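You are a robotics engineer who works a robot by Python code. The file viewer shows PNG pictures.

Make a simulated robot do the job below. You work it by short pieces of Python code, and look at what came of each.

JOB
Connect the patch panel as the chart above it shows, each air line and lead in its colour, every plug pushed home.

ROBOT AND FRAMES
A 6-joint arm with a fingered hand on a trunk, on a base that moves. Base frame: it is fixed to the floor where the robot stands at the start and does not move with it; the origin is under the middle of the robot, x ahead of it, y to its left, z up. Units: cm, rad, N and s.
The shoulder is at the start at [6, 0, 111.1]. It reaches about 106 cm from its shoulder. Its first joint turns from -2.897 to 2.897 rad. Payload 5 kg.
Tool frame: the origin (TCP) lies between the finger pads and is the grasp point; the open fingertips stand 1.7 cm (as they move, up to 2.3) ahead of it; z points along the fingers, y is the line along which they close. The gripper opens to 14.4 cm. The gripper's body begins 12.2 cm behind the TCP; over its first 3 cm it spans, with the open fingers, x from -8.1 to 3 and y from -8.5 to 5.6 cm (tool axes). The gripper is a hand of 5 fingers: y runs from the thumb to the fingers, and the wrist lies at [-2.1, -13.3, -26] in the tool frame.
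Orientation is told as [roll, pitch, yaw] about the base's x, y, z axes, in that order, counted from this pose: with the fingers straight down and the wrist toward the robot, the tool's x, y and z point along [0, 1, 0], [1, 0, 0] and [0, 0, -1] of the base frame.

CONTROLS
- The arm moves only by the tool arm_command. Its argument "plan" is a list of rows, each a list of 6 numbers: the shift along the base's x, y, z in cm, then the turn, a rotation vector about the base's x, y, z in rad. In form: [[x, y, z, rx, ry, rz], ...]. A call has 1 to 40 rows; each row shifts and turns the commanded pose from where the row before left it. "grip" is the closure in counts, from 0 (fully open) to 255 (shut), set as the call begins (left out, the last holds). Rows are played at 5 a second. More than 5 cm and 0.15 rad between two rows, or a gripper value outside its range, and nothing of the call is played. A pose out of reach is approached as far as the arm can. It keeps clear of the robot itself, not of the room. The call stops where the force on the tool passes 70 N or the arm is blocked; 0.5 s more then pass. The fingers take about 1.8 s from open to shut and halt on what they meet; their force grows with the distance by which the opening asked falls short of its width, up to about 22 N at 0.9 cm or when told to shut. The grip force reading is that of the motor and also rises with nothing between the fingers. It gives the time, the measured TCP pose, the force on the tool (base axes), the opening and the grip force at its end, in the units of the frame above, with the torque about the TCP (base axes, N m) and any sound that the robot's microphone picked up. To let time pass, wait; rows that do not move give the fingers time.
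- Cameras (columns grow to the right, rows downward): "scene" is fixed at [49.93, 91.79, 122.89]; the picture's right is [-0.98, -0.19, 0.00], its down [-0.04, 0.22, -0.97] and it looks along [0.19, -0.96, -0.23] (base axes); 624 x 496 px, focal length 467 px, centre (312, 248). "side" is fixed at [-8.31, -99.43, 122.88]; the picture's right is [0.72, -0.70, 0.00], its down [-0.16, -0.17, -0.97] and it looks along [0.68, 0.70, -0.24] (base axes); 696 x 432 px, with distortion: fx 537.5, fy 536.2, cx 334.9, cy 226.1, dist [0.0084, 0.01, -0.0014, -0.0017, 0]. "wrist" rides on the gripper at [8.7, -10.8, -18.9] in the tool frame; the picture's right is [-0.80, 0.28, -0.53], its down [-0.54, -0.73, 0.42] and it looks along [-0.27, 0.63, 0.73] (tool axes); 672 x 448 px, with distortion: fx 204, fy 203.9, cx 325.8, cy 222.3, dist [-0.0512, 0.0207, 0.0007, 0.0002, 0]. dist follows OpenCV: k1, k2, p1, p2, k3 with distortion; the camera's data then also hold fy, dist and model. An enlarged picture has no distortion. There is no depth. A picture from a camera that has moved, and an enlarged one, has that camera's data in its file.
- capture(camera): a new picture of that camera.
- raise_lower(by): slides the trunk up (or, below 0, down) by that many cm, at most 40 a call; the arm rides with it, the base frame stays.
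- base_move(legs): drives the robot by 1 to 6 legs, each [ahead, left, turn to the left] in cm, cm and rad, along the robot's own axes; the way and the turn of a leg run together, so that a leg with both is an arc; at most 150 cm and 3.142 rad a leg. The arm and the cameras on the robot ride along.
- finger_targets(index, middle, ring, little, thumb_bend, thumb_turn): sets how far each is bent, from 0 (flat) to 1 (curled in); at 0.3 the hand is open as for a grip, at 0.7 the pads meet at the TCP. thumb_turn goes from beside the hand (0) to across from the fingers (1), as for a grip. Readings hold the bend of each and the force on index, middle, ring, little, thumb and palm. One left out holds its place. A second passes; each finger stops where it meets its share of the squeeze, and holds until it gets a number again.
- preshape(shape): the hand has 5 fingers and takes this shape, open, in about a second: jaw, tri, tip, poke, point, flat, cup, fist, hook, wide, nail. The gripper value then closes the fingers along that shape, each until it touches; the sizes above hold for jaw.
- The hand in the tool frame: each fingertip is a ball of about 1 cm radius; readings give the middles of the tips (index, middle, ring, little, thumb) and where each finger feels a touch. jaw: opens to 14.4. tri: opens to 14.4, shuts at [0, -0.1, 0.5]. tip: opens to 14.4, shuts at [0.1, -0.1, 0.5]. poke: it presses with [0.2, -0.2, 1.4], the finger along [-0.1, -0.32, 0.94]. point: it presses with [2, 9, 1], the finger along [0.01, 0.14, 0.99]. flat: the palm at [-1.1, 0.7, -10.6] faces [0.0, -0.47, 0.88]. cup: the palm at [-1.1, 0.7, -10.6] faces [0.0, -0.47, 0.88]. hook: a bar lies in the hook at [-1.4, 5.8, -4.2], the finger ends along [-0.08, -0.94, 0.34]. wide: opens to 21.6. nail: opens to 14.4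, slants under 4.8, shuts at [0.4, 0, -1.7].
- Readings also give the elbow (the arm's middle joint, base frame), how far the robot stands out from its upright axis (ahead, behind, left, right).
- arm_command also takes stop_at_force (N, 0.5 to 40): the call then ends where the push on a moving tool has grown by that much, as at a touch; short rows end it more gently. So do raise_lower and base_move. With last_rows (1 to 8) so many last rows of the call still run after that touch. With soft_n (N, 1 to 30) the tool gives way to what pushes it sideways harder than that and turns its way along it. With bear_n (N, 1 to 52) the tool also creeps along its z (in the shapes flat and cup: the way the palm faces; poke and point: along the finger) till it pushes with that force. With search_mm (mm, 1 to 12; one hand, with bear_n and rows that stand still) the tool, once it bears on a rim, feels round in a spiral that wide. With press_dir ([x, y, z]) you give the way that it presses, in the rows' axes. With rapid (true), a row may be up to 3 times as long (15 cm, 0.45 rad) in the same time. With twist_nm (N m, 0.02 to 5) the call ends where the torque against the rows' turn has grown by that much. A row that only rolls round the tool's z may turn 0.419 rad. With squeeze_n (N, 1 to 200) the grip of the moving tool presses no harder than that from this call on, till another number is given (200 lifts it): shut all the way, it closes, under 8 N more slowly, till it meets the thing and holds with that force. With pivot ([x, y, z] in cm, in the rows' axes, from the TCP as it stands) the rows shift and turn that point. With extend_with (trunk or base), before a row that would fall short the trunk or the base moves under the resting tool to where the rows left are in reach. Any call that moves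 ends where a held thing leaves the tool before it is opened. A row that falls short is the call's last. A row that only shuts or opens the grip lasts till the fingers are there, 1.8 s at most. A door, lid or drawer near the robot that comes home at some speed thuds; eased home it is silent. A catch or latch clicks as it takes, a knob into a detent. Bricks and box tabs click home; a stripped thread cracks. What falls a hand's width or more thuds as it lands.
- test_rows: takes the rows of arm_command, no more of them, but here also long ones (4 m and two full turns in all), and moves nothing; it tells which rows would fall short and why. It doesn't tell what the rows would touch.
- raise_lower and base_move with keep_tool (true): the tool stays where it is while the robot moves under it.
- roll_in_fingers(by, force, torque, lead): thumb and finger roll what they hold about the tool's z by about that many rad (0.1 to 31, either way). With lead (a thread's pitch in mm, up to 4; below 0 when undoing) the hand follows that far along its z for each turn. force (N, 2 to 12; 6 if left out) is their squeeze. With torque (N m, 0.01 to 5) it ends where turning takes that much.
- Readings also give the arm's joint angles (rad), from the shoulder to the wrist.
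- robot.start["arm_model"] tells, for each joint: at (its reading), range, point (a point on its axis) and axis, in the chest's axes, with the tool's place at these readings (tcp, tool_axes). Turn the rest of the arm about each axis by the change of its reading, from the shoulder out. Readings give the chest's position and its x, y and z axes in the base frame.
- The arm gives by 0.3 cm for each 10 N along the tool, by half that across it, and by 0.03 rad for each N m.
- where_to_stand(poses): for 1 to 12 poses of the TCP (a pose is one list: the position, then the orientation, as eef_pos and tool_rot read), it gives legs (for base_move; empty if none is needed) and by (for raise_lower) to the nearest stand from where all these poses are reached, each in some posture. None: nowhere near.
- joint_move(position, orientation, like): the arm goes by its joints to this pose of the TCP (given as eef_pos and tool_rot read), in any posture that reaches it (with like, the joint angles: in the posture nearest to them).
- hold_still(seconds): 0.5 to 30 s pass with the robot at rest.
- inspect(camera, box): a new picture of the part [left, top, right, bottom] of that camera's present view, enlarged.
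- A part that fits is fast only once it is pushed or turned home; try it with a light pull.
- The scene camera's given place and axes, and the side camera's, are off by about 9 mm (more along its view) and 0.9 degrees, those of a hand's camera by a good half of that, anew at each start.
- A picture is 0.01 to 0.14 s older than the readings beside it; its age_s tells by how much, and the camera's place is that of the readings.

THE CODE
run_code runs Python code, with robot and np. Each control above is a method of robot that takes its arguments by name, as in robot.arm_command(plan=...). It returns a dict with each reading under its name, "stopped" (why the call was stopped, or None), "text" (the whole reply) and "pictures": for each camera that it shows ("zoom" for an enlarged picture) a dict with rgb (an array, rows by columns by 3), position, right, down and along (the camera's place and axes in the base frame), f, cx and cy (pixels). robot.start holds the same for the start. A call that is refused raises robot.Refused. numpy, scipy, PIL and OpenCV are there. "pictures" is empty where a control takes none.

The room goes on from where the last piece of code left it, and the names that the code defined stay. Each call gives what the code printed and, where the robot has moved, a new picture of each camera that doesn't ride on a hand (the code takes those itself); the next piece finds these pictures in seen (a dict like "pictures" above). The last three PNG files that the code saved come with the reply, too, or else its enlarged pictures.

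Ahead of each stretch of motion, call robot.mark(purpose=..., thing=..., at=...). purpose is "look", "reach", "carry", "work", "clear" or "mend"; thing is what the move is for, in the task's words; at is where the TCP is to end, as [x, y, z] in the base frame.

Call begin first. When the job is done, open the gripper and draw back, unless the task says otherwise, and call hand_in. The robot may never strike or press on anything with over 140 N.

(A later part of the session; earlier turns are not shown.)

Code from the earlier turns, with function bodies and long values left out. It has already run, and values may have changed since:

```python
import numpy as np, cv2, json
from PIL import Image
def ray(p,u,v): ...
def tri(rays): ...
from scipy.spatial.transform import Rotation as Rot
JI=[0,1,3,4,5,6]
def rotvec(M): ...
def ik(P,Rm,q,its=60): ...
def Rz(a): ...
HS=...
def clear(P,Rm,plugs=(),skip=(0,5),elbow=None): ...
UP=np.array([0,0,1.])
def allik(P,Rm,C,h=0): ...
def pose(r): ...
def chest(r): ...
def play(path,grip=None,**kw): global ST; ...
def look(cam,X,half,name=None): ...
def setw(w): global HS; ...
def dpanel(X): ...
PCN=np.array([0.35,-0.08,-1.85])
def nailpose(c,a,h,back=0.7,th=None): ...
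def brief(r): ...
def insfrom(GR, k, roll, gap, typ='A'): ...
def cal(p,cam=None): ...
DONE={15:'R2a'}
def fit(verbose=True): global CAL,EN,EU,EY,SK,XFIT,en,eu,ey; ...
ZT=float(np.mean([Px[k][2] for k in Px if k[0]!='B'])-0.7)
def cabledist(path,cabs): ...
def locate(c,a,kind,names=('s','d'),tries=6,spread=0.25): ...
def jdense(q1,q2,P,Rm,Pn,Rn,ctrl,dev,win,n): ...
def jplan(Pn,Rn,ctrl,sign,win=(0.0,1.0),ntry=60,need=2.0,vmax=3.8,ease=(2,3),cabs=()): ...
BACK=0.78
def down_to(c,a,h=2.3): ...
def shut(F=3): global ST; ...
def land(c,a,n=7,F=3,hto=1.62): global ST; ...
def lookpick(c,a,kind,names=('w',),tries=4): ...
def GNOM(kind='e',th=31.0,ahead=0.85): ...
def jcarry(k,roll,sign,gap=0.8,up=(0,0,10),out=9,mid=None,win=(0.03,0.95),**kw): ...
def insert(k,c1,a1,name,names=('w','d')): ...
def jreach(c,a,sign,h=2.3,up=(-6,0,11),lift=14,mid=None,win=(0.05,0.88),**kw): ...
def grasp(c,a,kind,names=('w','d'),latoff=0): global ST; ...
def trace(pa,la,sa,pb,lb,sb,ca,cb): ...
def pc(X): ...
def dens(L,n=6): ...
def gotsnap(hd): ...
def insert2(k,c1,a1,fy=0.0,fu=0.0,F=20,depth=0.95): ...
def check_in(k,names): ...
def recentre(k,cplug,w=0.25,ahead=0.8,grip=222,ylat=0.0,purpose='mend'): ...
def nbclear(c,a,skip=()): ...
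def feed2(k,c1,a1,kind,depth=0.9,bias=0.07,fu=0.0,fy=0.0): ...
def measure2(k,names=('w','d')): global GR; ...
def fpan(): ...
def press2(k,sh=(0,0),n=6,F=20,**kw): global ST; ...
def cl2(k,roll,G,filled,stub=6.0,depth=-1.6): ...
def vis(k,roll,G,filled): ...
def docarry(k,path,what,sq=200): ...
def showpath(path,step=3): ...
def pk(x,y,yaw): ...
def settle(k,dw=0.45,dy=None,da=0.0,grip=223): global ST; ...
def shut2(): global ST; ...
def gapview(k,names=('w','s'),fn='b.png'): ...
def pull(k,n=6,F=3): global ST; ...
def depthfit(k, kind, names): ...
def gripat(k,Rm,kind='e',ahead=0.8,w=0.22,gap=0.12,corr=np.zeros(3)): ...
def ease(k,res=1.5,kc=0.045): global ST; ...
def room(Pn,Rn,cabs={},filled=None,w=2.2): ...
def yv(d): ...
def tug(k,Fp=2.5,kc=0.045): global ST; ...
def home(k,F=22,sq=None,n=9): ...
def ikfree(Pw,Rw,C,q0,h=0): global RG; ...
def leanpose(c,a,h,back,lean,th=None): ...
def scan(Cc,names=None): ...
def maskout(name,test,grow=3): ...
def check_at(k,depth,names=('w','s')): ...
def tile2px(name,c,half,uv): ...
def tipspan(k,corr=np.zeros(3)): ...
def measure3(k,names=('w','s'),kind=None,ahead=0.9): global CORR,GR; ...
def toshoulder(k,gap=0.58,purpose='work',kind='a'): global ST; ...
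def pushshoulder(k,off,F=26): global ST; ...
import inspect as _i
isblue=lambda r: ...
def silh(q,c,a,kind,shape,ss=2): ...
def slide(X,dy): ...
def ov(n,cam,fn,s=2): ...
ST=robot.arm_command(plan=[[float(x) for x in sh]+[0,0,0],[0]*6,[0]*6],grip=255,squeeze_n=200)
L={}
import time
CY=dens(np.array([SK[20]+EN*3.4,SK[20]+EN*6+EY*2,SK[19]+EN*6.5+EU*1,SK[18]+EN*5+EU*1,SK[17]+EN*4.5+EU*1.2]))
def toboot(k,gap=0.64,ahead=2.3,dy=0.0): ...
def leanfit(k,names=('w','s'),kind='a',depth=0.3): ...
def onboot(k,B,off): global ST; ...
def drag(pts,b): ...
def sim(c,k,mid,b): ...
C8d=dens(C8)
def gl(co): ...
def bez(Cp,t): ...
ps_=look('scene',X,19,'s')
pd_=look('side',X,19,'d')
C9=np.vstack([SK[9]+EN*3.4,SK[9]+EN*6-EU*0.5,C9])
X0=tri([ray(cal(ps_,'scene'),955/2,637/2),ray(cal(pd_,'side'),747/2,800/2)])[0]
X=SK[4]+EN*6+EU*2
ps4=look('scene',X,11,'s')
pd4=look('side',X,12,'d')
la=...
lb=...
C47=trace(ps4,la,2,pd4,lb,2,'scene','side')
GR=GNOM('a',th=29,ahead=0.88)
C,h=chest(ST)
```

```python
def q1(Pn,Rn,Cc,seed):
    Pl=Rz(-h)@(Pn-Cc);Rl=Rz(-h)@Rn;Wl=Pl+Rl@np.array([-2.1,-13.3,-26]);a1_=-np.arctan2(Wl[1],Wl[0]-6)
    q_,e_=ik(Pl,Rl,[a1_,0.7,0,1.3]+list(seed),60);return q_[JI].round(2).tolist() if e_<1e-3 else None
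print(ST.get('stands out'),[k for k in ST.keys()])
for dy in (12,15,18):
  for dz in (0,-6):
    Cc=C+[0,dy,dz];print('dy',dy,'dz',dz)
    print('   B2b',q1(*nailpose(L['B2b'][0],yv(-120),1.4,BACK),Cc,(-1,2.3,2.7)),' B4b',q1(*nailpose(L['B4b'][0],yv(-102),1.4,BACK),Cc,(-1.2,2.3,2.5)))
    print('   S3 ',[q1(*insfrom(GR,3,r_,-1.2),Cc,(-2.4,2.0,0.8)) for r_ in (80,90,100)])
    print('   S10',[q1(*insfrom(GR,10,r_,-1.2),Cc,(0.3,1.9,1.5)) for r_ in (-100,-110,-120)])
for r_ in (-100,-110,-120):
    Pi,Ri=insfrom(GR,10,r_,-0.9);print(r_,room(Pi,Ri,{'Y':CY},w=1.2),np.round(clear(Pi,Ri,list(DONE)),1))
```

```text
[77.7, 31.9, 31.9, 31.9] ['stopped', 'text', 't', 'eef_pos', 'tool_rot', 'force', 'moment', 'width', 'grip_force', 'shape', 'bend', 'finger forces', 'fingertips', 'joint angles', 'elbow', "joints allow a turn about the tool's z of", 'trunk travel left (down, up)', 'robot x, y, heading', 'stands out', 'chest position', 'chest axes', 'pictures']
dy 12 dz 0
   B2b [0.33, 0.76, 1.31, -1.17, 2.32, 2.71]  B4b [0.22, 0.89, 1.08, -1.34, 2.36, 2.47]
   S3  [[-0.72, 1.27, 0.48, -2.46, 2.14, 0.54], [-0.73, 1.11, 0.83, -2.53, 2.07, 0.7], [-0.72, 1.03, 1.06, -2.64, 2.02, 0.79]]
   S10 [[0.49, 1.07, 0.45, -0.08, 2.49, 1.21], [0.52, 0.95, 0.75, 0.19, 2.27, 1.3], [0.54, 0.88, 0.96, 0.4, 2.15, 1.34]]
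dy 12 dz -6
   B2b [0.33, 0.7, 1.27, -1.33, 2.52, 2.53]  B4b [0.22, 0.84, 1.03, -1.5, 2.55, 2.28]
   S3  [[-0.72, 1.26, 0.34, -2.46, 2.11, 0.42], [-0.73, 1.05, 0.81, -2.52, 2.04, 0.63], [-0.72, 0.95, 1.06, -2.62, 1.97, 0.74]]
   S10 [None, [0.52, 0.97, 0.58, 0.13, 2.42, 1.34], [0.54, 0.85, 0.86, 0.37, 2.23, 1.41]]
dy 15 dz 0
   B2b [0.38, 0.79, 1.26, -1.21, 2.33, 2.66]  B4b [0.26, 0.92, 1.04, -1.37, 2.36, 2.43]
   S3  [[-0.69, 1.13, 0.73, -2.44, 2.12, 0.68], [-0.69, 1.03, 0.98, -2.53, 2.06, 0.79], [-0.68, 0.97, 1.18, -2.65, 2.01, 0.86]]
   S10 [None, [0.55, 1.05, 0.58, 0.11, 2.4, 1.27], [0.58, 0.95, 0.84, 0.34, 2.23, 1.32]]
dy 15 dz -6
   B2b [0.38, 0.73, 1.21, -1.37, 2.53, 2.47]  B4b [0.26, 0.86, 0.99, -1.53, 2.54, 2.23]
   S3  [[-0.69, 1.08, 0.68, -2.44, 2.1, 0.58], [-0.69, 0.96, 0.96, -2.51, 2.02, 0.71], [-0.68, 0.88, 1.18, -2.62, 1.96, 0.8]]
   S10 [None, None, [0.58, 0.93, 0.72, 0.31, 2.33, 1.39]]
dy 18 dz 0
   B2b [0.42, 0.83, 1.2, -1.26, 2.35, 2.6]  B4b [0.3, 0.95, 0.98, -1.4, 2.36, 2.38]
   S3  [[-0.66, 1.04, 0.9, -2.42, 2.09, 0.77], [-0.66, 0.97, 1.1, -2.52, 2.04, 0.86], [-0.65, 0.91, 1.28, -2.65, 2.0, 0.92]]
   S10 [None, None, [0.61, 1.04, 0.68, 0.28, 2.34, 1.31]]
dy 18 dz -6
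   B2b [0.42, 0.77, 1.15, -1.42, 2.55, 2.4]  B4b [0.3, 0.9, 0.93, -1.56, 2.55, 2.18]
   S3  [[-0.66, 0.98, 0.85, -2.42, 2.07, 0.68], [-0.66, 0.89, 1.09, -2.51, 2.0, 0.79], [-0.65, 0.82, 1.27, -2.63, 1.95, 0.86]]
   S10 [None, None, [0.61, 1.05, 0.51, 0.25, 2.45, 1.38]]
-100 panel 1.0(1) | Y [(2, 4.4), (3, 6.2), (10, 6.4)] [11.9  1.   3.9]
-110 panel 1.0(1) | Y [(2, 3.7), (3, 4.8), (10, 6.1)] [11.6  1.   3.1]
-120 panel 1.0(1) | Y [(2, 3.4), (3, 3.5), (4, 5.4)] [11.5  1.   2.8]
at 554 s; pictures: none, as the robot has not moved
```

```python
NS=28;LH=44.3;ls=LH/NS
def skew(v):
    S=np.zeros(v.shape[:-1]+(3,3));S[...,0,1]=-v[...,2];S[...,0,2]=v[...,1];S[...,1,0]=v[...,2];S[...,1,2]=-v[...,0];S[...,2,0]=-v[...,1];S[...,2,1]=v[...,0];return S
def rodx(Rs,x0): return x0+np.vstack([np.zeros(3),np.cumsum(Rs[:,:,0]*ls,0)])
def rodterms(Rs,x0,R0,x1,R1,sph,Lg,gj):
    Ra=np.concatenate([R0[None],Rs,R1[None]]);th=Rot.from_matrix(np.einsum('nji,njk->nik',Ra[:-1],Ra[1:])).as_rotvec()
    kk=np.ones((NS+1,1))*np.array([gj,1,1])/ls;kk[[0,-1]]*=1.5
    X=rodx(Rs,x0);E=0.5*(kk*th**2).sum()+(X[:,2].sum()*ls)/Lg**3;F=np.zeros_like(X);F[:,2]=ls/Lg**3;con=[]
    kc=3.;d=X[-1]-x1;E+=0.5*kc*d@d;F[-1]+=kc*d
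    ks=1.0
    for i in range(1,NS):
        cs=[(X[i,2]-ZT-0.2,np.array([0,0,1.]))]
        if -16<X[i,1]<43: cs.append(((X[i]-SK[5])@EN-0.2,EN))
        if sph is not None:
            v=X[i]-sph[:,:3];n=np.linalg.norm(v,axis=1);g=n-sph[:,3]-0.45
            cs+=[(g[j],v[j]/n[j]) for j in np.where(g<0)[0]]
        for g,nv in cs:
            if g<0: E+=0.5*ks*g*g;F[i]+=ks*g*nv;con.append((i,nv))
    return E,F,con,th,kk,Ra,X,kc*d
def rodsolve(Rs,x0,R0,x1,R1,sph=None,Lg=9.,gj=0.75,it=25,lam=0.05):
    T_=rodterms(Rs,x0,R0,x1,R1,sph,Lg,gj)
    for _ in range(it):
        E,F,con,th,kk,Ra,X,fe=T_;t_=Rs[:,:,0]*ls;Fs=np.cumsum(F[::-1],0)[::-1][1:]
        Rm_=Ra[:-1]@Rot.from_rotvec(th/2).as_matrix();m=np.einsum('nij,nj->ni',Rm_,kk*th)
        g=(np.cross(t_,Fs)+m[:-1]-m[1:]).ravel();Hh=np.zeros((NS,3,NS,3));K=np.einsum('nij,nj,nkj->nik',Rm_,kk,Rm_)
        for i in range(NS):
            Hh[i,:,i,:]=K[i]+K[i+1]
            if i+1<NS: Hh[i,:,i+1,:]=-K[i+1];Hh[i+1,:,i,:]=-K[i+1]
        Hh=Hh.reshape(3*NS,3*NS);S=-skew(t_);J=S.transpose(1,0,2).reshape(3,-1);Hh+=3.*J.T@J
        for i,nv in con:
            j=nv@J;j=j*(np.arange(3*NS)<3*i);Hh+=np.outer(j,j)
        for _2 in range(8):
            dw=-np.linalg.solve(Hh+lam*np.eye(3*NS),g).reshape(-1,3);dw*=min(1,0.15/np.abs(dw).max())
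            Rn_=Rot.from_rotvec(dw).as_matrix()@Rs;T2=rodterms(Rn_,x0,R0,x1,R1,sph,Lg,gj)
            if T2[0]<E: Rs,T_=Rn_,T2;lam=max(lam*0.5,0.003);break
            lam*=4
        else: break
    return Rs,T_
def frm(t):
    t=t/np.linalg.norm(t);y=np.cross(UP,t);y/=np.linalg.norm(y);return np.stack([t,y,np.cross(t,y)],1)
def rodinit(pts):
    s=np.r_[0,np.cumsum(np.linalg.norm(np.diff(pts,axis=0),axis=1))];u=np.linspace(0,s[-1],NS+1);Xr=np.stack([np.interp(u,s,pts[:,i]) for i in range(3)],1)
    R_=frm(EN);R0=R_;out=[]
    for t in np.diff(Xr,axis=0):
        t=t/np.linalg.norm(t);R_=Rot.from_rotvec(np.cross(R_[:,0],t)).as_matrix()@R_;out.append(R_)
    return np.array(out),R0,s[-1]
cB,aB=L['B2b'];x0r=SK[9]+EN*3.35;x1r=cB-aB*2.07
Rs0,R0r,sl=rodinit(np.vstack([C9[:-1],x1r]));R1r=Rot.from_rotvec(np.cross(Rs0[-1][:,0],aB)).as_matrix()@Rs0[-1];print('traced length',sl)
for Lg in (6,7.5,9,11):
    Rs_,T_=rodsolve(Rs0,x0r,R0r,x1r,R1r,Lg=Lg,it=80);Xr=T_[6];print(Lg,'dev',np.round(np.linalg.norm(dens(Xr)[None]-C9[:,None],axis=2).min(1),1),'F',T_[7].round(3))
```

```text
traced length 44.33850416900291
6 dev [0.1 1.3 3.1 4.1 4.9 5.6 5.4 4.5 3.2 2.  1.2 1.  1.5] F [ 0.014  0.011 -0.032]
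7.5 dev [0.1 1.  1.9 2.6 3.2 3.7 3.6 3.2 2.4 1.3 0.8 0.8 1.4] F [ 0.004  0.003 -0.019]
9 dev [0.1 0.7 0.9 1.3 1.5 1.9 1.7 1.7 1.5 0.8 0.5 0.7 1.4] F [ 0.     0.001 -0.015]
11 dev [0.1 0.5 0.4 0.4 0.6 0.5 0.6 0.4 0.2 0.2 0.3 0.6 1.4] F [-0.002 -0.001 -0.013]
at 554 s; pictures: none, as the robot has not moved
```

```python
import contextlib,io
@contextlib.contextmanager
def asif(Ph,Rh,Cc,seed):
    global pose,chest,ST
    p0,c0_,s0=pose,chest,ST;hh=c0_(s0)[1]
    Pl=Rz(-hh)@(Ph-Cc);Rl=Rz(-hh)@Rh;Wl=Pl+Rl@np.array([-2.1,-13.3,-26]);q_,e_=ik(Pl,Rl,[-np.arctan2(Wl[1],Wl[0]-6),0.7,0,1.3]+list(seed),80);assert e_<1e-3
    pose=lambda s:(Ph,Rh);chest=lambda s:(Cc,hh);ST=dict(s0);ST['joint angles']=list(q_)
    try: yield
    finally: pose,chest,ST=p0,c0_,s0
def jpath(Pn,Rn,ctrl,seed,win=(0.03,0.95),dev=(0,0,0),n=70):
    P,Rm=pose(ST);Cc,hh=chest(ST);Pl=Rz(-hh)@(Pn-Cc);Rl=Rz(-hh)@Rn;Wl=Pl+Rl@np.array([-2.1,-13.3,-26])
    q2,e_=ik(Pl,Rl,[-np.arctan2(Wl[1],Wl[0]-6),0.7,0,1.3]+list(seed),80);assert e_<1e-3
    return jdense(np.array(ST['joint angles'],float),q2,P,Rm,Pn,Rn,ctrl,dev,win,n)
RsB,T_=rodsolve(Rs0,x0r,R0r,x1r,R1r,Lg=11,it=80)
def rodrun(dense,Ph,Rh,Rs,x0,R0,R1,gj=0.75):
    setw(1.2);Rrel=Rh.T@R1;at=GR['a'];Rrel=Rot.from_rotvec(np.cross(Rrel[:,0],at)).as_matrix()@Rrel;out=[]
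    for P_,R_ in dense:
        x1=P_+R_@(GR['c']-at*2.07);sph=np.c_[P_+HS[:,:3]@R_.T,HS[:,3]]
        sph=np.vstack([sph[1:5],sph[6:],np.c_[(sph[[0,1,2,5,6,7],:3]+sph[[1,2,3,6,7,8],:3])/2,[1,1.1,1.2,1.1,1.3,1.7]],np.r_[P_+R_@GR['c'],0.7]])
        Rs,T_=rodsolve(Rs,x0,R0,x1,R_@Rrel,sph,Lg=11,gj=gj,it=22)
        out.append((T_[6],np.linalg.norm(T_[7]),np.degrees(T_[3][:,0].sum()),np.linalg.norm((T_[3]*T_[4])[-1,1:]),sph,len(T_[2])))
    return out
def rodshow(runs,idx,fn):
    import matplotlib;matplotlib.use('Agg');import matplotlib.pyplot as plt
    fig,ax=plt.subplots(2*len(runs),len(idx),figsize=(4*len(idx),6.2*len(runs)))
    for r_,out in enumerate(runs):
        for j,i in enumerate(idx):
            Xr,f_,tw,mo,sph,nc=out[i]
            for v,(e1,e2) in enumerate((((0,-1,0),(1,0,0)),((0,-1,0),(0,0,1)))):
                A=ax[2*r_+v,j];A.plot(Xr@e1,Xr@e2,'b.-')
                for s_ in sph: A.add_patch(plt.Circle((s_[:3]@e1,s_[:3]@e2),s_[3],color='k',alpha=0.15))
                A.plot([SK[k]@e1 for k in SK],[SK[k]@e2 for k in SK],'r+');A.set_aspect('equal');A.set_title('F %.3f tw %.0f M %.2f'%(f_,tw,mo),fontsize=9)
    plt.tight_layout();plt.savefig(fn,dpi=75);plt.close()
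try:
    import matplotlib;print('mpl')
except Exception as e: print(e)
Ph,Rh=nailpose(cB,yv(-120),1.3,BACK);runs={}
for nm,dy,roll,seed,ctl in (('left',13.5,85,(-2.4,2,0.7),[(59,-27,99),(62,8,110)]),('right',0,-100,(0.5,1.4,2),[(57,-27,99),(62,8,110)])):
    with asif(Ph,Rh,C+[0,dy,0],(-1.1,2.3,2.75)):
        Pi,Ri=insfrom(GR,3,roll,0.0);dense,qs,e=jpath(Pi,Ri,[np.array(x,float) for x in ctl]+[Pi+Ri@PCN+EN*12+[0,0,2]],seed)
    t0=time.time();runs[nm]=rodrun(dense,Ph,Rh,RsB,x0r,R0r,R1r);print(nm,e,time.time()-t0)
    print([(round(o[1],3),round(o[2]),round(o[3],2)) for o in runs[nm][::6]+runs[nm][-1:]])
```

```text
No module named 'matplotlib'
left 9.261433656861725e-05 3.5756723880767822
[(np.float64(0.011), -1, np.float64(0.02)), (np.float64(0.016), -6, np.float64(0.07)), (np.float64(0.018), 2, np.float64(0.1)), (np.float64(0.018), 24, np.float64(0.11)), (np.float64(0.016), 56, np.float64(0.14)), (np.float64(0.013), 102, np.float64(0.18)), (np.float64(0.01), 174, np.float64(0.21)), (np.float64(0.01), 231, np.float64(0.2)), (np.float64(0.011), 261, np.float64(0.19)), (np.float64(0.013), 275, np.float64(0.19)), (np.float64(0.015), 282, np.float64(0.2)), (np.float64(0.015), 287, np.float64(0.2)), (np.float64(0.014), 293, np.float64(0.18))]
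right 4.531500791063046e-06 4.690134525299072
[(np.float64(0.011), -1, np.float64(0.02)), (np.float64(0.018), -5, np.float64(0.08)), (np.float64(0.021), 2, np.float64(0.13)), (np.float64(0.022), 30, np.float64(0.15)), (np.float64(0.021), 66, np.float64(0.15)), (np.float64(0.019), 94, np.float64(0.16)), (np.float64(0.019), 101, np.float64(0.18)), (np.float64(0.022), -1, np.float64(0.16)), (np.float64(0.014), -179, np.float64(0.13)), (np.float64(0.019), -186, np.float64(0.13)), (np.float64(0.023), -182, np.float64(0.13)), (np.float64(0.023), -173, np.float64(0.14)), (np.float64(0.023), -162, np.float64(0.15))]
at 554 s; pictures: none, as the robot has not moved
```

```python
def rodshow(runs,idx,fn,s=5.6):
    rows=[]
    for out in runs:
        for (e2,o2) in (((1,0,0),98),((0,0,1),128)):
            tl=[]
            for i in idx:
                Xr,f_,tw,mo,sph,nc=out[i];im=np.full((270,520,3),255,np.uint8);pt=lambda X:(int((58-X[1])*s),int((o2-X@np.array(e2))*s))
                for s_ in sph: cv2.circle(im,pt(s_[:3]),int(s_[3]*s),(170,170,170),1)
                for k in SK: cv2.circle(im,pt(SK[k]),2,(255,0,0),-1)
                cv2.polylines(im,[np.array([pt(x) for x in Xr])],False,(0,60,255),2,cv2.LINE_AA);cv2.rectangle(im,(0,0),(519,269),(0,0,0),1)
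                cv2.putText(im,'%d F %.3f tw %.0f M %.2f c%d'%(i,f_,tw,mo,nc),(4,14),0,0.45,(0,0,0));tl.append(im)
            rows.append(np.hstack(tl))
    Image.fromarray(np.vstack(rows)).save(fn)
rodshow([runs['left'],runs['right']],(30,42,54,69),'a.png')
for nm in runs:
    Xr=runs[nm][-1][0];print(nm,[tuple(np.round([(x-SK[3])@EY,(x-SK[3])@EU,(x-SK[3])@EN],1).tolist()) for x in Xr[::-2]])
```

```text
left [(-0.0, -0.0, 4.3), (-0.6, -0.8, 7.3), (-2.1, -2.5, 9.5), (-4.3, -4.3, 10.9), (-6.9, -5.8, 11.5), (-9.9, -6.8, 11.7), (-13.1, -7.2, 11.7), (-16.2, -7.1, 11.4), (-19.3, -6.4, 11.2), (-22.3, -5.4, 10.8), (-25.1, -4.2, 10.4), (-27.9, -2.8, 9.7), (-30.5, -1.5, 8.4), (-32.6, -0.5, 6.3), (-33.6, 0.0, 3.4)]
right [(0.0, -0.0, 4.3), (-0.6, 0.7, 7.3), (-2.3, 2.2, 9.4), (-4.9, 3.9, 10.2), (-7.8, 5.0, 9.8), (-10.8, 5.3, 9.0), (-13.8, 4.6, 8.4), (-16.6, 3.1, 8.4), (-19.3, 1.4, 8.9), (-22.0, -0.0, 9.6), (-24.9, -1.0, 10.2), (-28.1, -1.3, 10.0), (-30.9, -1.0, 8.8), (-32.9, -0.4, 6.4), (-33.6, 0.0, 3.4)]
at 554 s; pictures: none, as the robot has not moved
```

```python
pn=lambda x,k=3:tuple(np.round([(x-SK[k])@EY,(x-SK[k])@EU,(x-SK[k])@EN],1).tolist())
W3=lambda y,u,n,k=3:SK[k]+EY*y+EU*u+EN*n
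loop=np.array([W3(*v) for v in [(-5.6,0,3.35),(-5.6,-0.2,4.9),(-5.1,-0.4,7),(-3.6,-0.3,8.9),(-1.6,0.5,9.8),(-0.2,1.4,9.7),(0.9,2.5,8.8),(1.5,3.5,7.5),(1.4,4.1,6),(0.4,4.4,4.4),(-1.1,4.3,3.1),(-3,3.9,1.8),(-5,3.2,1.1),(-8,2.4,0.5),(-10,1.4,0.45),(-11.9,0.7,0.7)]])
Rl0,R0l,sl=rodinit(loop);print(sl);lsB=ls;ls=sl/NS
best=None
for tw in (-150,-100,-50,0,50,100,150):
    Rl=np.array([R_@Rot.from_rotvec([np.radians(tw)*(i+0.5)/NS,0,0]).as_matrix() for i,R_ in enumerate(Rl0)]);R1l=Rl[-1].copy()
    Rl,T_=rodsolve(Rl,loop[0],R0l,loop[-1],R1l,Lg=11,it=80);dv=np.linalg.norm(dens(T_[6])[None]-loop[:,None],axis=2).min(1).mean();print(tw,round(dv,2),end='; ')
    if best is None or dv<best[0]: best=(dv,Rl,R1l)
_,RlB,R1l=best;ls=lsB
def looprun(dense):
    global ls
    ls=sl/NS;Rl=RlB.copy();setw(1.2);dmin=[]
    for P_,R_ in dense:
        sph=np.c_[P_+HS[:,:3]@R_.T,HS[:,3]]
        sph=np.vstack([sph,np.c_[(sph[[0,1,2,5,6,7,10,12],:3]+sph[[1,2,3,6,7,8,11,13],:3])/2,[1,1.1,1.2,1.1,1.3,1.7,1.1,1.1]]]+[np.r_[P_+R_@(GR['c']+GR['a']*s_),r_][None] for s_,r_ in ((-1.7,0.3),(-0.7,0.6),(0,0.6),(0.7,0.6),(1.8,0.15))])
        Rl,T_=rodsolve(Rl,loop[0],R0l,loop[-1],R1l,sph,Lg=11,it=14)
    ls=lsB;return T_
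res={}
for nm,offs in (('straight',(0,1.5)),('below3',(0,-3)),('below5',(0,-5)),('below5R',(-3,-5)),('below7',(0,-7.5))):
    with asif(Ph,Rh,C,(-1.1,2.3,2.75)):
        Pi,Ri=insfrom(GR,3,-100,0.0);Bp=Pi+Ri@PCN
        dense,qs,e=jpath(Pi,Ri,[np.array([57,-27,99.]),np.array([60,6,111.]),Bp+EN*15+EU*offs[1]*0.8+EY*offs[0],Bp+EN*6+EU*offs[1]+EY*offs[0]],(0.5,1.4,2),n=220,win=(0.03,0.85))
    tail=[d_ for d_ in dense if (d_[0]-SK[3])@EN<20 and d_[0][1]>8]
    T_=looprun(tail);res[nm]=T_
    print(nm,len(tail),[pn(d_[0]+d_[1]@PCN) for d_ in tail[::9]]);print('    ',[pn(x) for x in T_[6][::2]])
```

```text
31.223088514029566
-150 3.61; -100 3.38; -50 2.49; 0 1.21; 50 0.63; 100 1.24; 150 1.88; straight 106 [(-16.0, -4.8, 21.1), (-12.9, -3.6, 19.8), (-10.2, -2.6, 18.3), (-7.8, -1.7, 16.7), (-5.8, -1.0, 15.0), (-4.2, -0.4, 13.3), (-2.9, 0.0, 11.6), (-2.0, 0.3, 9.9), (-1.3, 0.4, 8.3), (-0.9, 0.4, 6.7), (-0.7, 0.3, 5.3), (-0.7, 0.1, 3.9)]
     [(-5.6, 0.0, 3.3), (-5.2, 0.1, 5.5), (-4.2, 0.4, 7.5), (-2.6, 1.1, 8.8), (-0.8, 2.3, 9.2), (0.8, 3.6, 8.3), (1.5, 4.7, 6.6), (1.1, 5.4, 4.5), (-0.1, 5.4, 2.6), (-1.8, 5.0, 1.3), (-3.8, 4.2, 0.5), (-5.8, 3.4, 0.2), (-7.8, 2.4, 0.2), (-9.8, 1.5, 0.4), (-11.9, 0.7, 0.7)]
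below3 106 [(-16.0, -6.8, 21.1), (-12.9, -5.8, 19.8), (-10.2, -5.0, 18.3), (-7.8, -4.3, 16.7), (-5.8, -3.7, 15.0), (-4.2, -3.1, 13.3), (-2.9, -2.7, 11.6), (-2.0, -2.3, 9.9), (-1.3, -1.9, 8.3), (-0.9, -1.4, 6.7), (-0.7, -1.0, 5.3), (-0.7, -0.5, 3.9)]
     [(-5.6, 0.0, 3.3), (-4.3, 0.5, 4.9), (-2.7, 1.3, 3.9), (-1.5, 2.1, 2.1), (-0.2, 3.4, 0.9), (0.7, 5.4, 0.3), (0.6, 7.6, 0.2), (-0.7, 9.3, 0.2), (-2.8, 9.9, 0.2), (-4.9, 9.1, 0.2), (-6.5, 7.6, 0.2), (-7.7, 5.7, 0.2), (-8.8, 3.8, 0.3), (-10.1, 2.0, 0.4), (-11.9, 0.7, 0.7)]
below5 106 [(-16.0, -7.7, 21.1), (-12.9, -6.8, 19.8), (-10.2, -6.1, 18.3), (-7.8, -5.4, 16.7), (-5.8, -4.9, 15.0), (-4.2, -4.4, 13.3), (-2.9, -3.9, 11.6), (-2.0, -3.4, 9.9), (-1.3, -2.9, 8.3), (-0.9, -2.3, 6.7), (-0.7, -1.6, 5.3), (-0.7, -0.8, 3.9)]
     [(-5.6, 0.0, 3.3), (-4.7, 1.0, 4.9), (-3.4, 2.5, 3.9), (-2.4, 3.5, 2.2), (-1.3, 5.0, 1.0), (-0.6, 7.0, 0.4), (-0.8, 9.2, 0.2), (-2.3, 10.8, 0.2), (-4.5, 11.1, 0.2), (-6.4, 10.1, 0.2), (-7.7, 8.2, 0.2), (-8.4, 6.1, 0.2), (-9.1, 4.0, 0.3), (-10.2, 2.1, 0.4), (-11.9, 0.7, 0.7)]
below5R 106 [(-17.5, -7.7, 21.1), (-14.6, -6.8, 19.8), (-12.0, -6.1, 18.3), (-9.8, -5.4, 16.7), (-7.8, -4.9, 15.0), (-6.2, -4.4, 13.3), (-4.9, -3.9, 11.6), (-3.8, -3.4, 9.9), (-2.9, -2.9, 8.3), (-2.2, -2.3, 6.7), (-1.6, -1.6, 5.3), (-1.1, -0.8, 3.9)]
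     [(-5.6, 0.0, 3.3), (-4.7, 1.0, 4.9), (-3.4, 2.5, 3.9), (-2.4, 3.5, 2.2), (-1.3, 5.0, 1.0), (-0.6, 7.0, 0.4), (-0.8, 9.2, 0.2), (-2.3, 10.8, 0.2), (-4.5, 11.1, 0.2), (-6.4, 10.1, 0.2), (-7.7, 8.2, 0.2), (-8.4, 6.1, 0.2), (-9.1, 4.0, 0.3), (-10.2, 2.1, 0.4), (-11.9, 0.7, 0.7)]
below7 106 [(-16.0, -8.8, 21.1), (-12.9, -8.0, 19.8), (-10.2, -7.4, 18.3), (-7.8, -6.9, 16.7), (-5.8, -6.4, 15.0), (-4.2, -5.9, 13.3), (-2.9, -5.4, 11.6), (-2.0, -4.8, 9.9), (-1.3, -4.1, 8.3), (-0.9, -3.3, 6.7), (-0.7, -2.3, 5.3), (-0.7, -1.1, 3.9)]
     [(-5.6, 0.0, 3.3), (-4.8, 1.3, 4.8), (-3.9, 3.1, 3.9), (-3.4, 4.8, 2.5), (-2.8, 6.7, 1.6), (-2.4, 8.8, 1.0), (-3.0, 10.9, 0.5), (-4.6, 12.3, 0.3), (-6.8, 12.2, 0.2), (-8.5, 10.8, 0.2), (-9.2, 8.7, 0.2), (-9.4, 6.5, 0.2), (-9.6, 4.3, 0.2), (-10.3, 2.2, 0.4), (-11.9, 0.7, 0.7)]
at 554 s; pictures: none, as the robot has not moved
```

```python
C9d=dens(C9[:-2]);c,a=cB,yv(-119)
path=jreach(c,a,+1,up=tuple(EN*6-EY*12+np.array([0,0,3.])),lift=14,h=2.5,mid=[(66,-27,106)])
showpath(path,2);print(cabledist(path,[C8d,C9d,CY]))
Pn,Rn=nailpose(c,a,1.3,BACK);setw(2.3);Xh=Pn+HS[:,:3]@Rn.T;print('to B4b',(np.linalg.norm(Xh-L['B4b'][0],axis=1)-HS[:,3]).min().round(1),'hoses',cabledist([(Pn,Rn)],[C8d]),cabledist([(Pn,Rn)],[C9d]))
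```

```text
jplan cost 25.7 dev [-0.14 -0.09  0.07] rows 21 clear [1.6 6.  2.9] from [0.3  0.57 1.23 0.26 1.95 1.46] to [ 0.15  0.66  1.45 -1.04  2.32  2.87] | every row is in reach
[ 82.9 -10.2 102.9] z [ 0.54  0.83 -0.16] a [ 0.81 -0.06 -0.58] [14.8  6.9  4. ]
[ 79.4 -15.4 104.9] z [ 0.61  0.74 -0.27] a [ 0.76 -0.2  -0.61] [17.3 10.7  8.9]
[ 75.5 -19.3 105.4] z [ 0.64  0.61 -0.46] a [ 0.64 -0.39 -0.66] [18.7 14.2 12.8]
[ 72.2 -21.8 104.7] z [ 0.63  0.45 -0.64] a [ 0.5  -0.56 -0.67] [18.7 16.6 15.9]
[ 69.3 -23.5 103.4] z [ 0.56  0.27 -0.78] a [ 0.33 -0.7  -0.63] [17.9 18.1 17.9]
[ 66.6 -24.7 101.4] z [ 0.46  0.09 -0.88] a [ 0.14 -0.82 -0.56] [16.5 19.  18.6]
[ 64.3 -25.5  98.9] z [ 0.32 -0.09 -0.94] a [-0.04 -0.89 -0.44] [14.5 19.4 18.5]
[ 62.4 -26.1  95.9] z [ 0.16 -0.25 -0.96] a [-0.22 -0.93 -0.3 ] [12.  17.5 16.8]
[ 60.7 -26.7  92.3] z [-0.03 -0.39 -0.92] a [-0.37 -0.92 -0.13] [ 8.9 14.6 15.3]
[ 59.4 -27.3  87.6] z [-0.2  -0.47 -0.86] a [-0.46 -0.89  0.03] [ 4.6  9.2 10.7]
[ 59.1 -27.5  84.5] z [-0.26 -0.46 -0.85] a [-0.47 -0.88  0.05] [1.6 6.3 8. ]
[ 2.2  4.6  7.9 10.6 12.9 14.7 16.1 17.2 17.4 17.  16.6 16.  15.3 14.5 13.4 12.1 10.5  7.8  5.1  3.2  2.4]
to B4b 3.2 hoses [4.1] [1.4]
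at 554 s; pictures: scene, side
```

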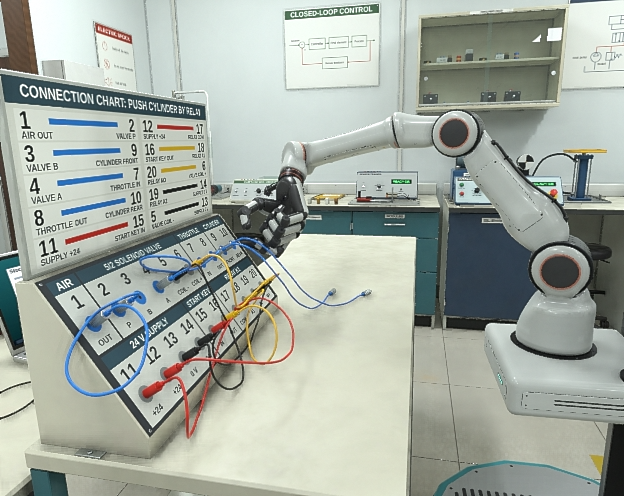

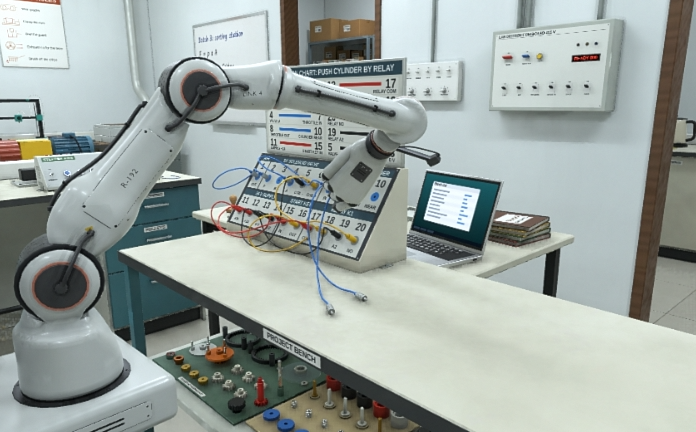

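```python
robot.mark(purpose='reach',thing='air line plug',at=[float(x) for x in path[-1][0]])
play(path,grip=216)
c,a=locate(cB,aB,'a',('w','d'),tries=4,spread=0.15);print(c-cB)
```

```text
t 558.9 stopped None pos [ 58.48 -27.97  82.92] err [-0.18  0.07  0.18] rot err [0.    0.001 0.004] F [0.3, 0.0, -0.1] w 2.16 ff [0.0, 0.1, 0.1, 0.0, 0.0, 0.1] q [ 0.14  0.65  1.46 -1.04  2.32  2.87] chest z 96.11
plug [ 58.715 -28.147  82.695] [-0.541 -0.841  0.   ] yaw -122.8 score 49
[0.03  0.014 0.   ]
at 559 s; pictures: scene, side, a.png
```

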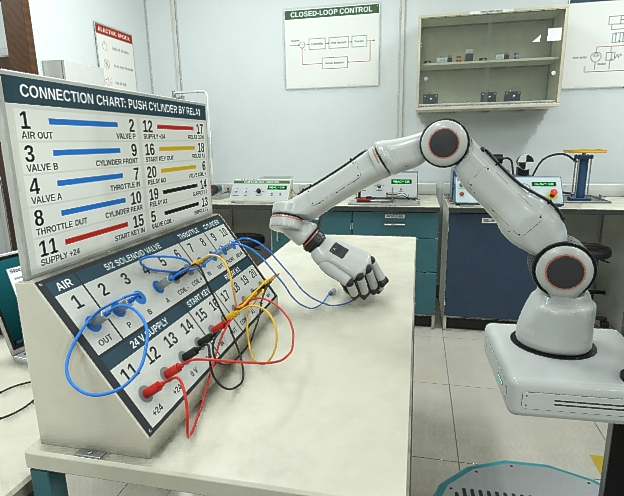

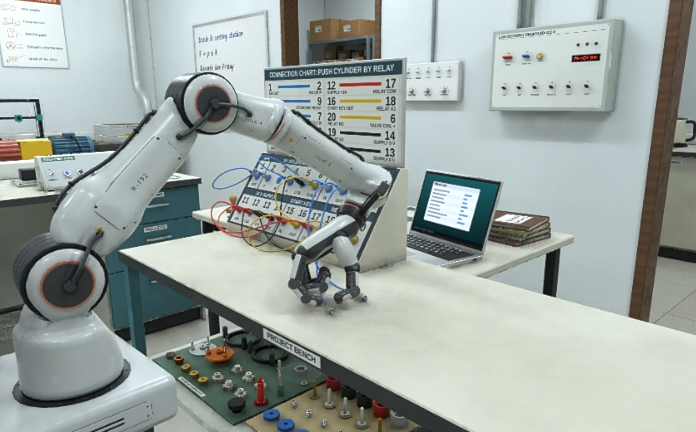

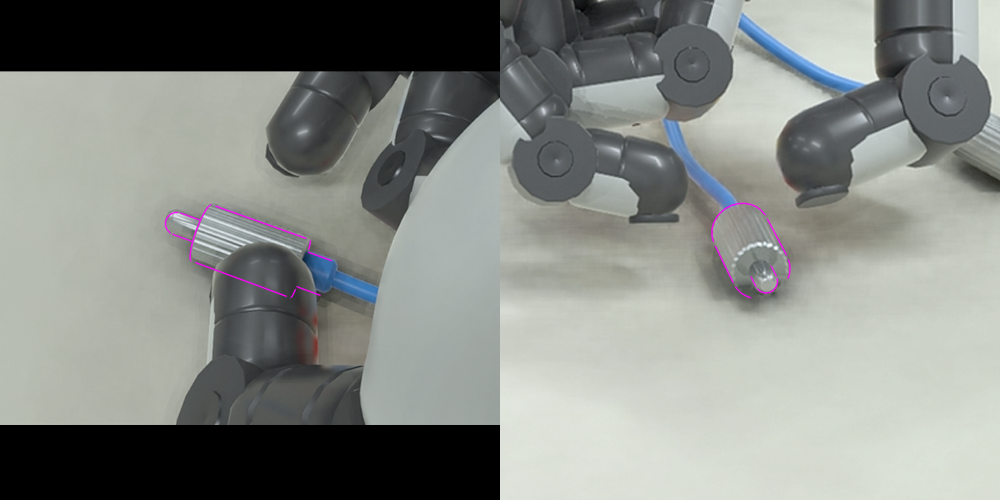

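```python
ok=grasp(c+aB*0.1,yv(-121),'a',('w','d'))
GR=GNOM('a',th=29,ahead=0.8)
Pi,Ri=insfrom(GR,3,-100,0.95);Bp=Pi+Ri@PCN;setw(1.2)
path=jplan(Pi,Ri,[np.array([57.5,-27,98.]),np.array([59,4,111.]),Bp+EN*15-EU*4.0-EY*1,Bp+EN*5.5-EU*5.0-EY*1],+1,win=(0.03,0.85),vmax=3.2)
for P_,R_ in path[::2]+path[-1:]: print((P_+R_@PCN).round(1),pn(P_+R_@PCN),'z',R_[:,2].round(2),np.round(clear(P_,R_,list(DONE)),1))
print(cabledist(path,[C8d,CY]))
```

```text
landed h 1.32 along -0.76 lat 0.01 F [-0.1, -0.2, 1.4] [0.22, -0.17, -0.3] ff [0.6, 0.1, 0.1, 0.0, 0.0, 0.0] touch [[-0.3, 1.43, -0.66], None, None, None, None]
more: h 1.29 [0.2, -0.4, 2.6] [[-0.25, 1.36, -0.76], None, None, None, [-0.3, -2.57, -0.8]]
{'t': 562.9, 'stopped': None, 'eef_pos': [58.59, -28.13, 81.44], 'force': [-0.4, -0.8, 1.6], 'mean force': [0.22, -0.32, 2.45], 'width': 1.01, 'grip_force': 2.9, 'finger forces': [1.8, 0.1, 0.0, 0.0, 3.6, 0.1], 'touch': [[0.34, 0.5, -1.35], None, None, None, [-0.07, -1.34, -1.22]]} tips [0.49, 1.35, -1.57] [0.45, -1.7, -1.78] []
jplan cost 26.3 dev [ 0.26 -0.26 -0.01] rows 27 clear [0.3 2.7 2.2] from [ 0.16  0.69  1.44 -1.01  2.3   2.91] to [-0.25  0.7   1.06  0.55  1.41  2.04] | every row is in reach
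[ 58.9 -27.4  84.4] (-55.6, -29.0, 16.6) z [-0.26 -0.46 -0.85] [1.6 6.8 8.5]
[ 58.6 -25.2  89.5] (-53.4, -25.0, 19.8) z [-0.1  -0.39 -0.92] [ 6.4 13.8 13.8]
[ 58.8 -21.2  93.8] (-49.4, -21.5, 22.1) z [ 0.1  -0.27 -0.96] [10.2 19.1 16.8]
[ 59.4 -16.6  97. ] (-44.7, -18.6, 23.6) z [ 0.29 -0.13 -0.95] [12.9 20.  16.3]
[ 60.4 -11.4  99.6] (-39.6, -16.0, 24.5) z [ 0.44  0.04 -0.9 ] [15.  21.3 16.2]
[ 61.7  -6.1 101.6] (-34.2, -13.7, 24.7) z [ 0.55  0.21 -0.81] [16.6 22.  17.2]
[ 63.3  -0.6 103.2] (-28.7, -11.6, 24.4) z [ 0.6   0.36 -0.71] [17.8 22.  17.7]
[ 65.4   4.9 104.1] (-23.1, -9.7, 23.4) z [ 0.62  0.5  -0.61] [18.5 21.3 17. ]
[ 67.9  10.5 104.6] (-17.5, -8.0, 21.7) z [ 0.6   0.62 -0.51] [18.6 19.9 15.2]
[ 71.   15.8 104.4] (-12.0, -6.5, 19.3) z [ 0.57  0.71 -0.41] [17.9 17.5 12.7]
[ 74.8  20.7 103.6] (-7.0, -5.0, 15.8) z [ 0.53  0.78 -0.32] [16.7 14.2  9.4]
[ 79.5  24.6 102.1] (-3.0, -3.6, 11.2) z [ 0.5   0.83 -0.23] [14.8  9.7  4.9]
[ 84.8  26.4 100.8] (-1.1, -1.6, 6.1) z [ 0.5   0.85 -0.18] [13.1  4.6  2.7]
[ 87.5  26.7 100.8] (-0.7, -0.1, 4.0) z [ 0.51  0.85 -0.15] [12.9  2.7  2.2]
[ 87.5  26.7 100.8] (-0.7, -0.1, 4.0) z [ 0.51  0.85 -0.15] [12.9  2.7  2.2]
[ 4.7  6.8  8.3 10.2 12.2 14.3 16.1 15.9 15.7 15.1 14.4 13.8 13.4 13.4 13.7 14.2 15.  16.  16.1 13.5 10.9  8.5  6.4  5.3  5.7  6.3  6.6]
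at 563 s; pictures: scene, side, a.png
```

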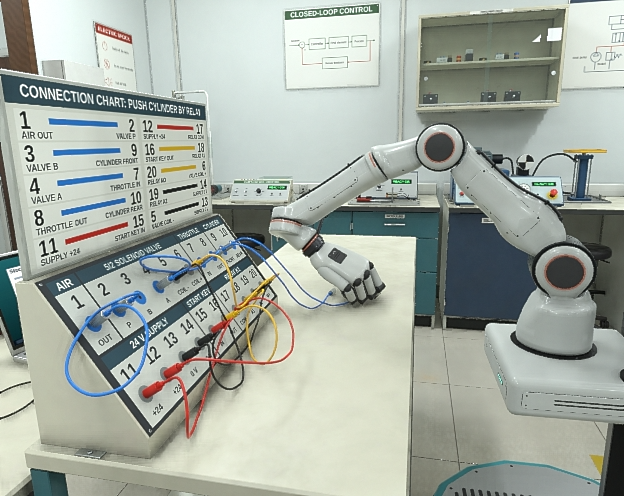

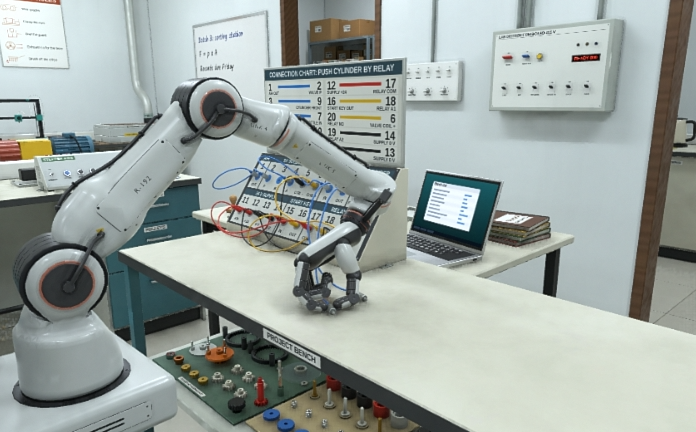

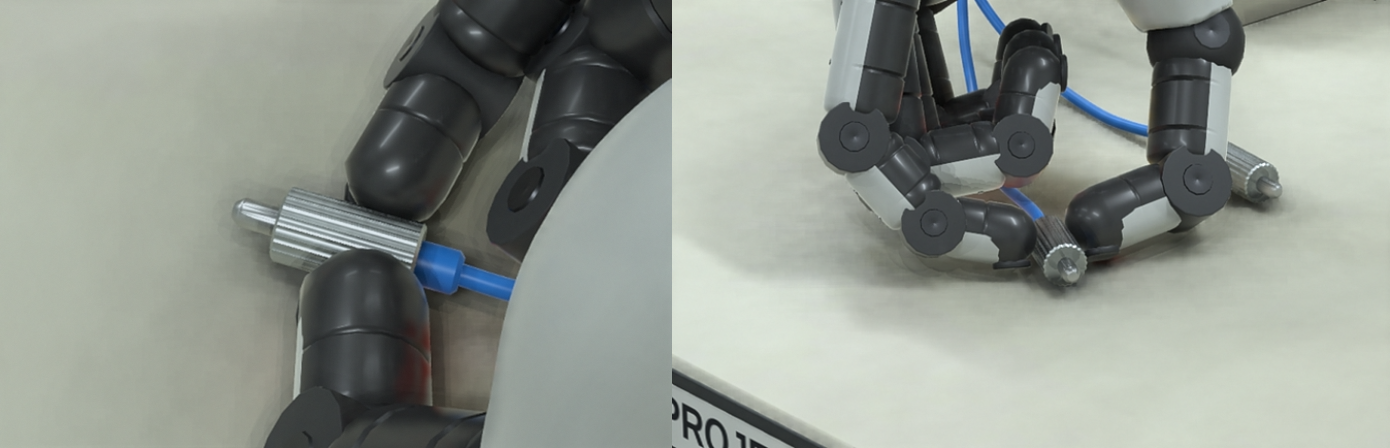

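```python
P,Rm=pose(ST);full=[(P,Rm)]+path;dn_=[]
for (Pa,Ra),(Pb,Rb) in zip(full[:-1],full[1:]):
    for f_ in (0.25,0.5,0.75,1): dn_.append((Pa+(Pb-Pa)*f_,Rot.from_rotvec(rotvec(Rb@Ra.T)*f_).as_matrix()@Ra))
out=rodrun(dn_,P,Rm,RsB,x0r,R0r,R1r);print('max F',max(o[1] for o in out).round(3),[(float(round(o[1],3)),round(o[2])) for o in out[::12]]);print([pn(x) for x in out[-1][0][::-2]])
assert max(o[1] for o in out)<0.3
pp=[(P+[0,0,0.15],Rm),(P+[0,0,0.55],Rm)]+path[:20]
robot.mark(purpose='carry',thing='air line plug to socket 3',at=[float(x) for x in path[-1][0]])
play(pp,grip=255,squeeze_n=14);brief(ST);restp=path[20:]
X=W3(-12,-2,13);T_=[look('scene',X,17,'s'),look('side',X,19,'d')]
Image.fromarray(cv2.resize(T_[0]['rgb'],None,fx=1.7,fy=1.7)).save('a.png');Image.fromarray(cv2.resize(T_[1]['rgb'],None,fx=1.7,fy=1.7)).save('b.png')
p=robot.capture(camera='wrist')['pictures']['wrist'];Image.fromarray(cv2.resize(p['rgb'],None,fx=1.6,fy=1.6)).save('c.png')
```

```text
max F 0.024 [(0.012, -1), (0.019, -4), (0.022, 24), (0.021, 65), (0.02, 90), (0.02, 74), (0.019, -168), (0.022, -176), (0.024, -169)]
[(0.0, -0.0, 5.2), (-0.6, 0.7, 8.2), (-2.3, 2.2, 10.4), (-4.8, 3.9, 11.2), (-7.7, 5.1, 10.8), (-10.7, 5.3, 10.0), (-13.7, 4.6, 9.3), (-16.6, 3.2, 9.2), (-19.3, 1.6, 9.5), (-22.0, 0.2, 10.1), (-25.0, -0.8, 10.5), (-28.1, -1.1, 10.2), (-30.9, -0.9, 8.8), (-32.9, -0.3, 6.4), (-33.6, 0.0, 3.4)]
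t 568.5 stopped None pos [ 73.43  20.18 103.35] err [-0.13  0.21 -0.23] rot err [0.001 0.    0.002] F [-1.1, -0.8, -0.1] w 0.51 ff [6.1, 0.0, 0.0, 0.1, 6.1, 0.0] q [-0.23  0.22  1.6   0.38  1.44  2.22] chest z 96.19
{'t': 568.5, 'stopped': None, 'eef_pos': [73.43, 20.18, 103.35], 'force': [-1.1, -0.8, -0.1], 'mean force': None, 'width': 0.51, 'grip_force': 6.3, 'finger forces': [6.1, 0.0, 0.0, 0.1, 6.1, 0.0], 'touch': [[0.3, 0.51, -1.21], None, None, None, [0.32, -0.74, -1.06]]} tips [0.52, 1.2, -1.64] [0.28, -1.57, -1.74] []
at 569 s; pictures: scene, side, a.png, b.png, c.png
```

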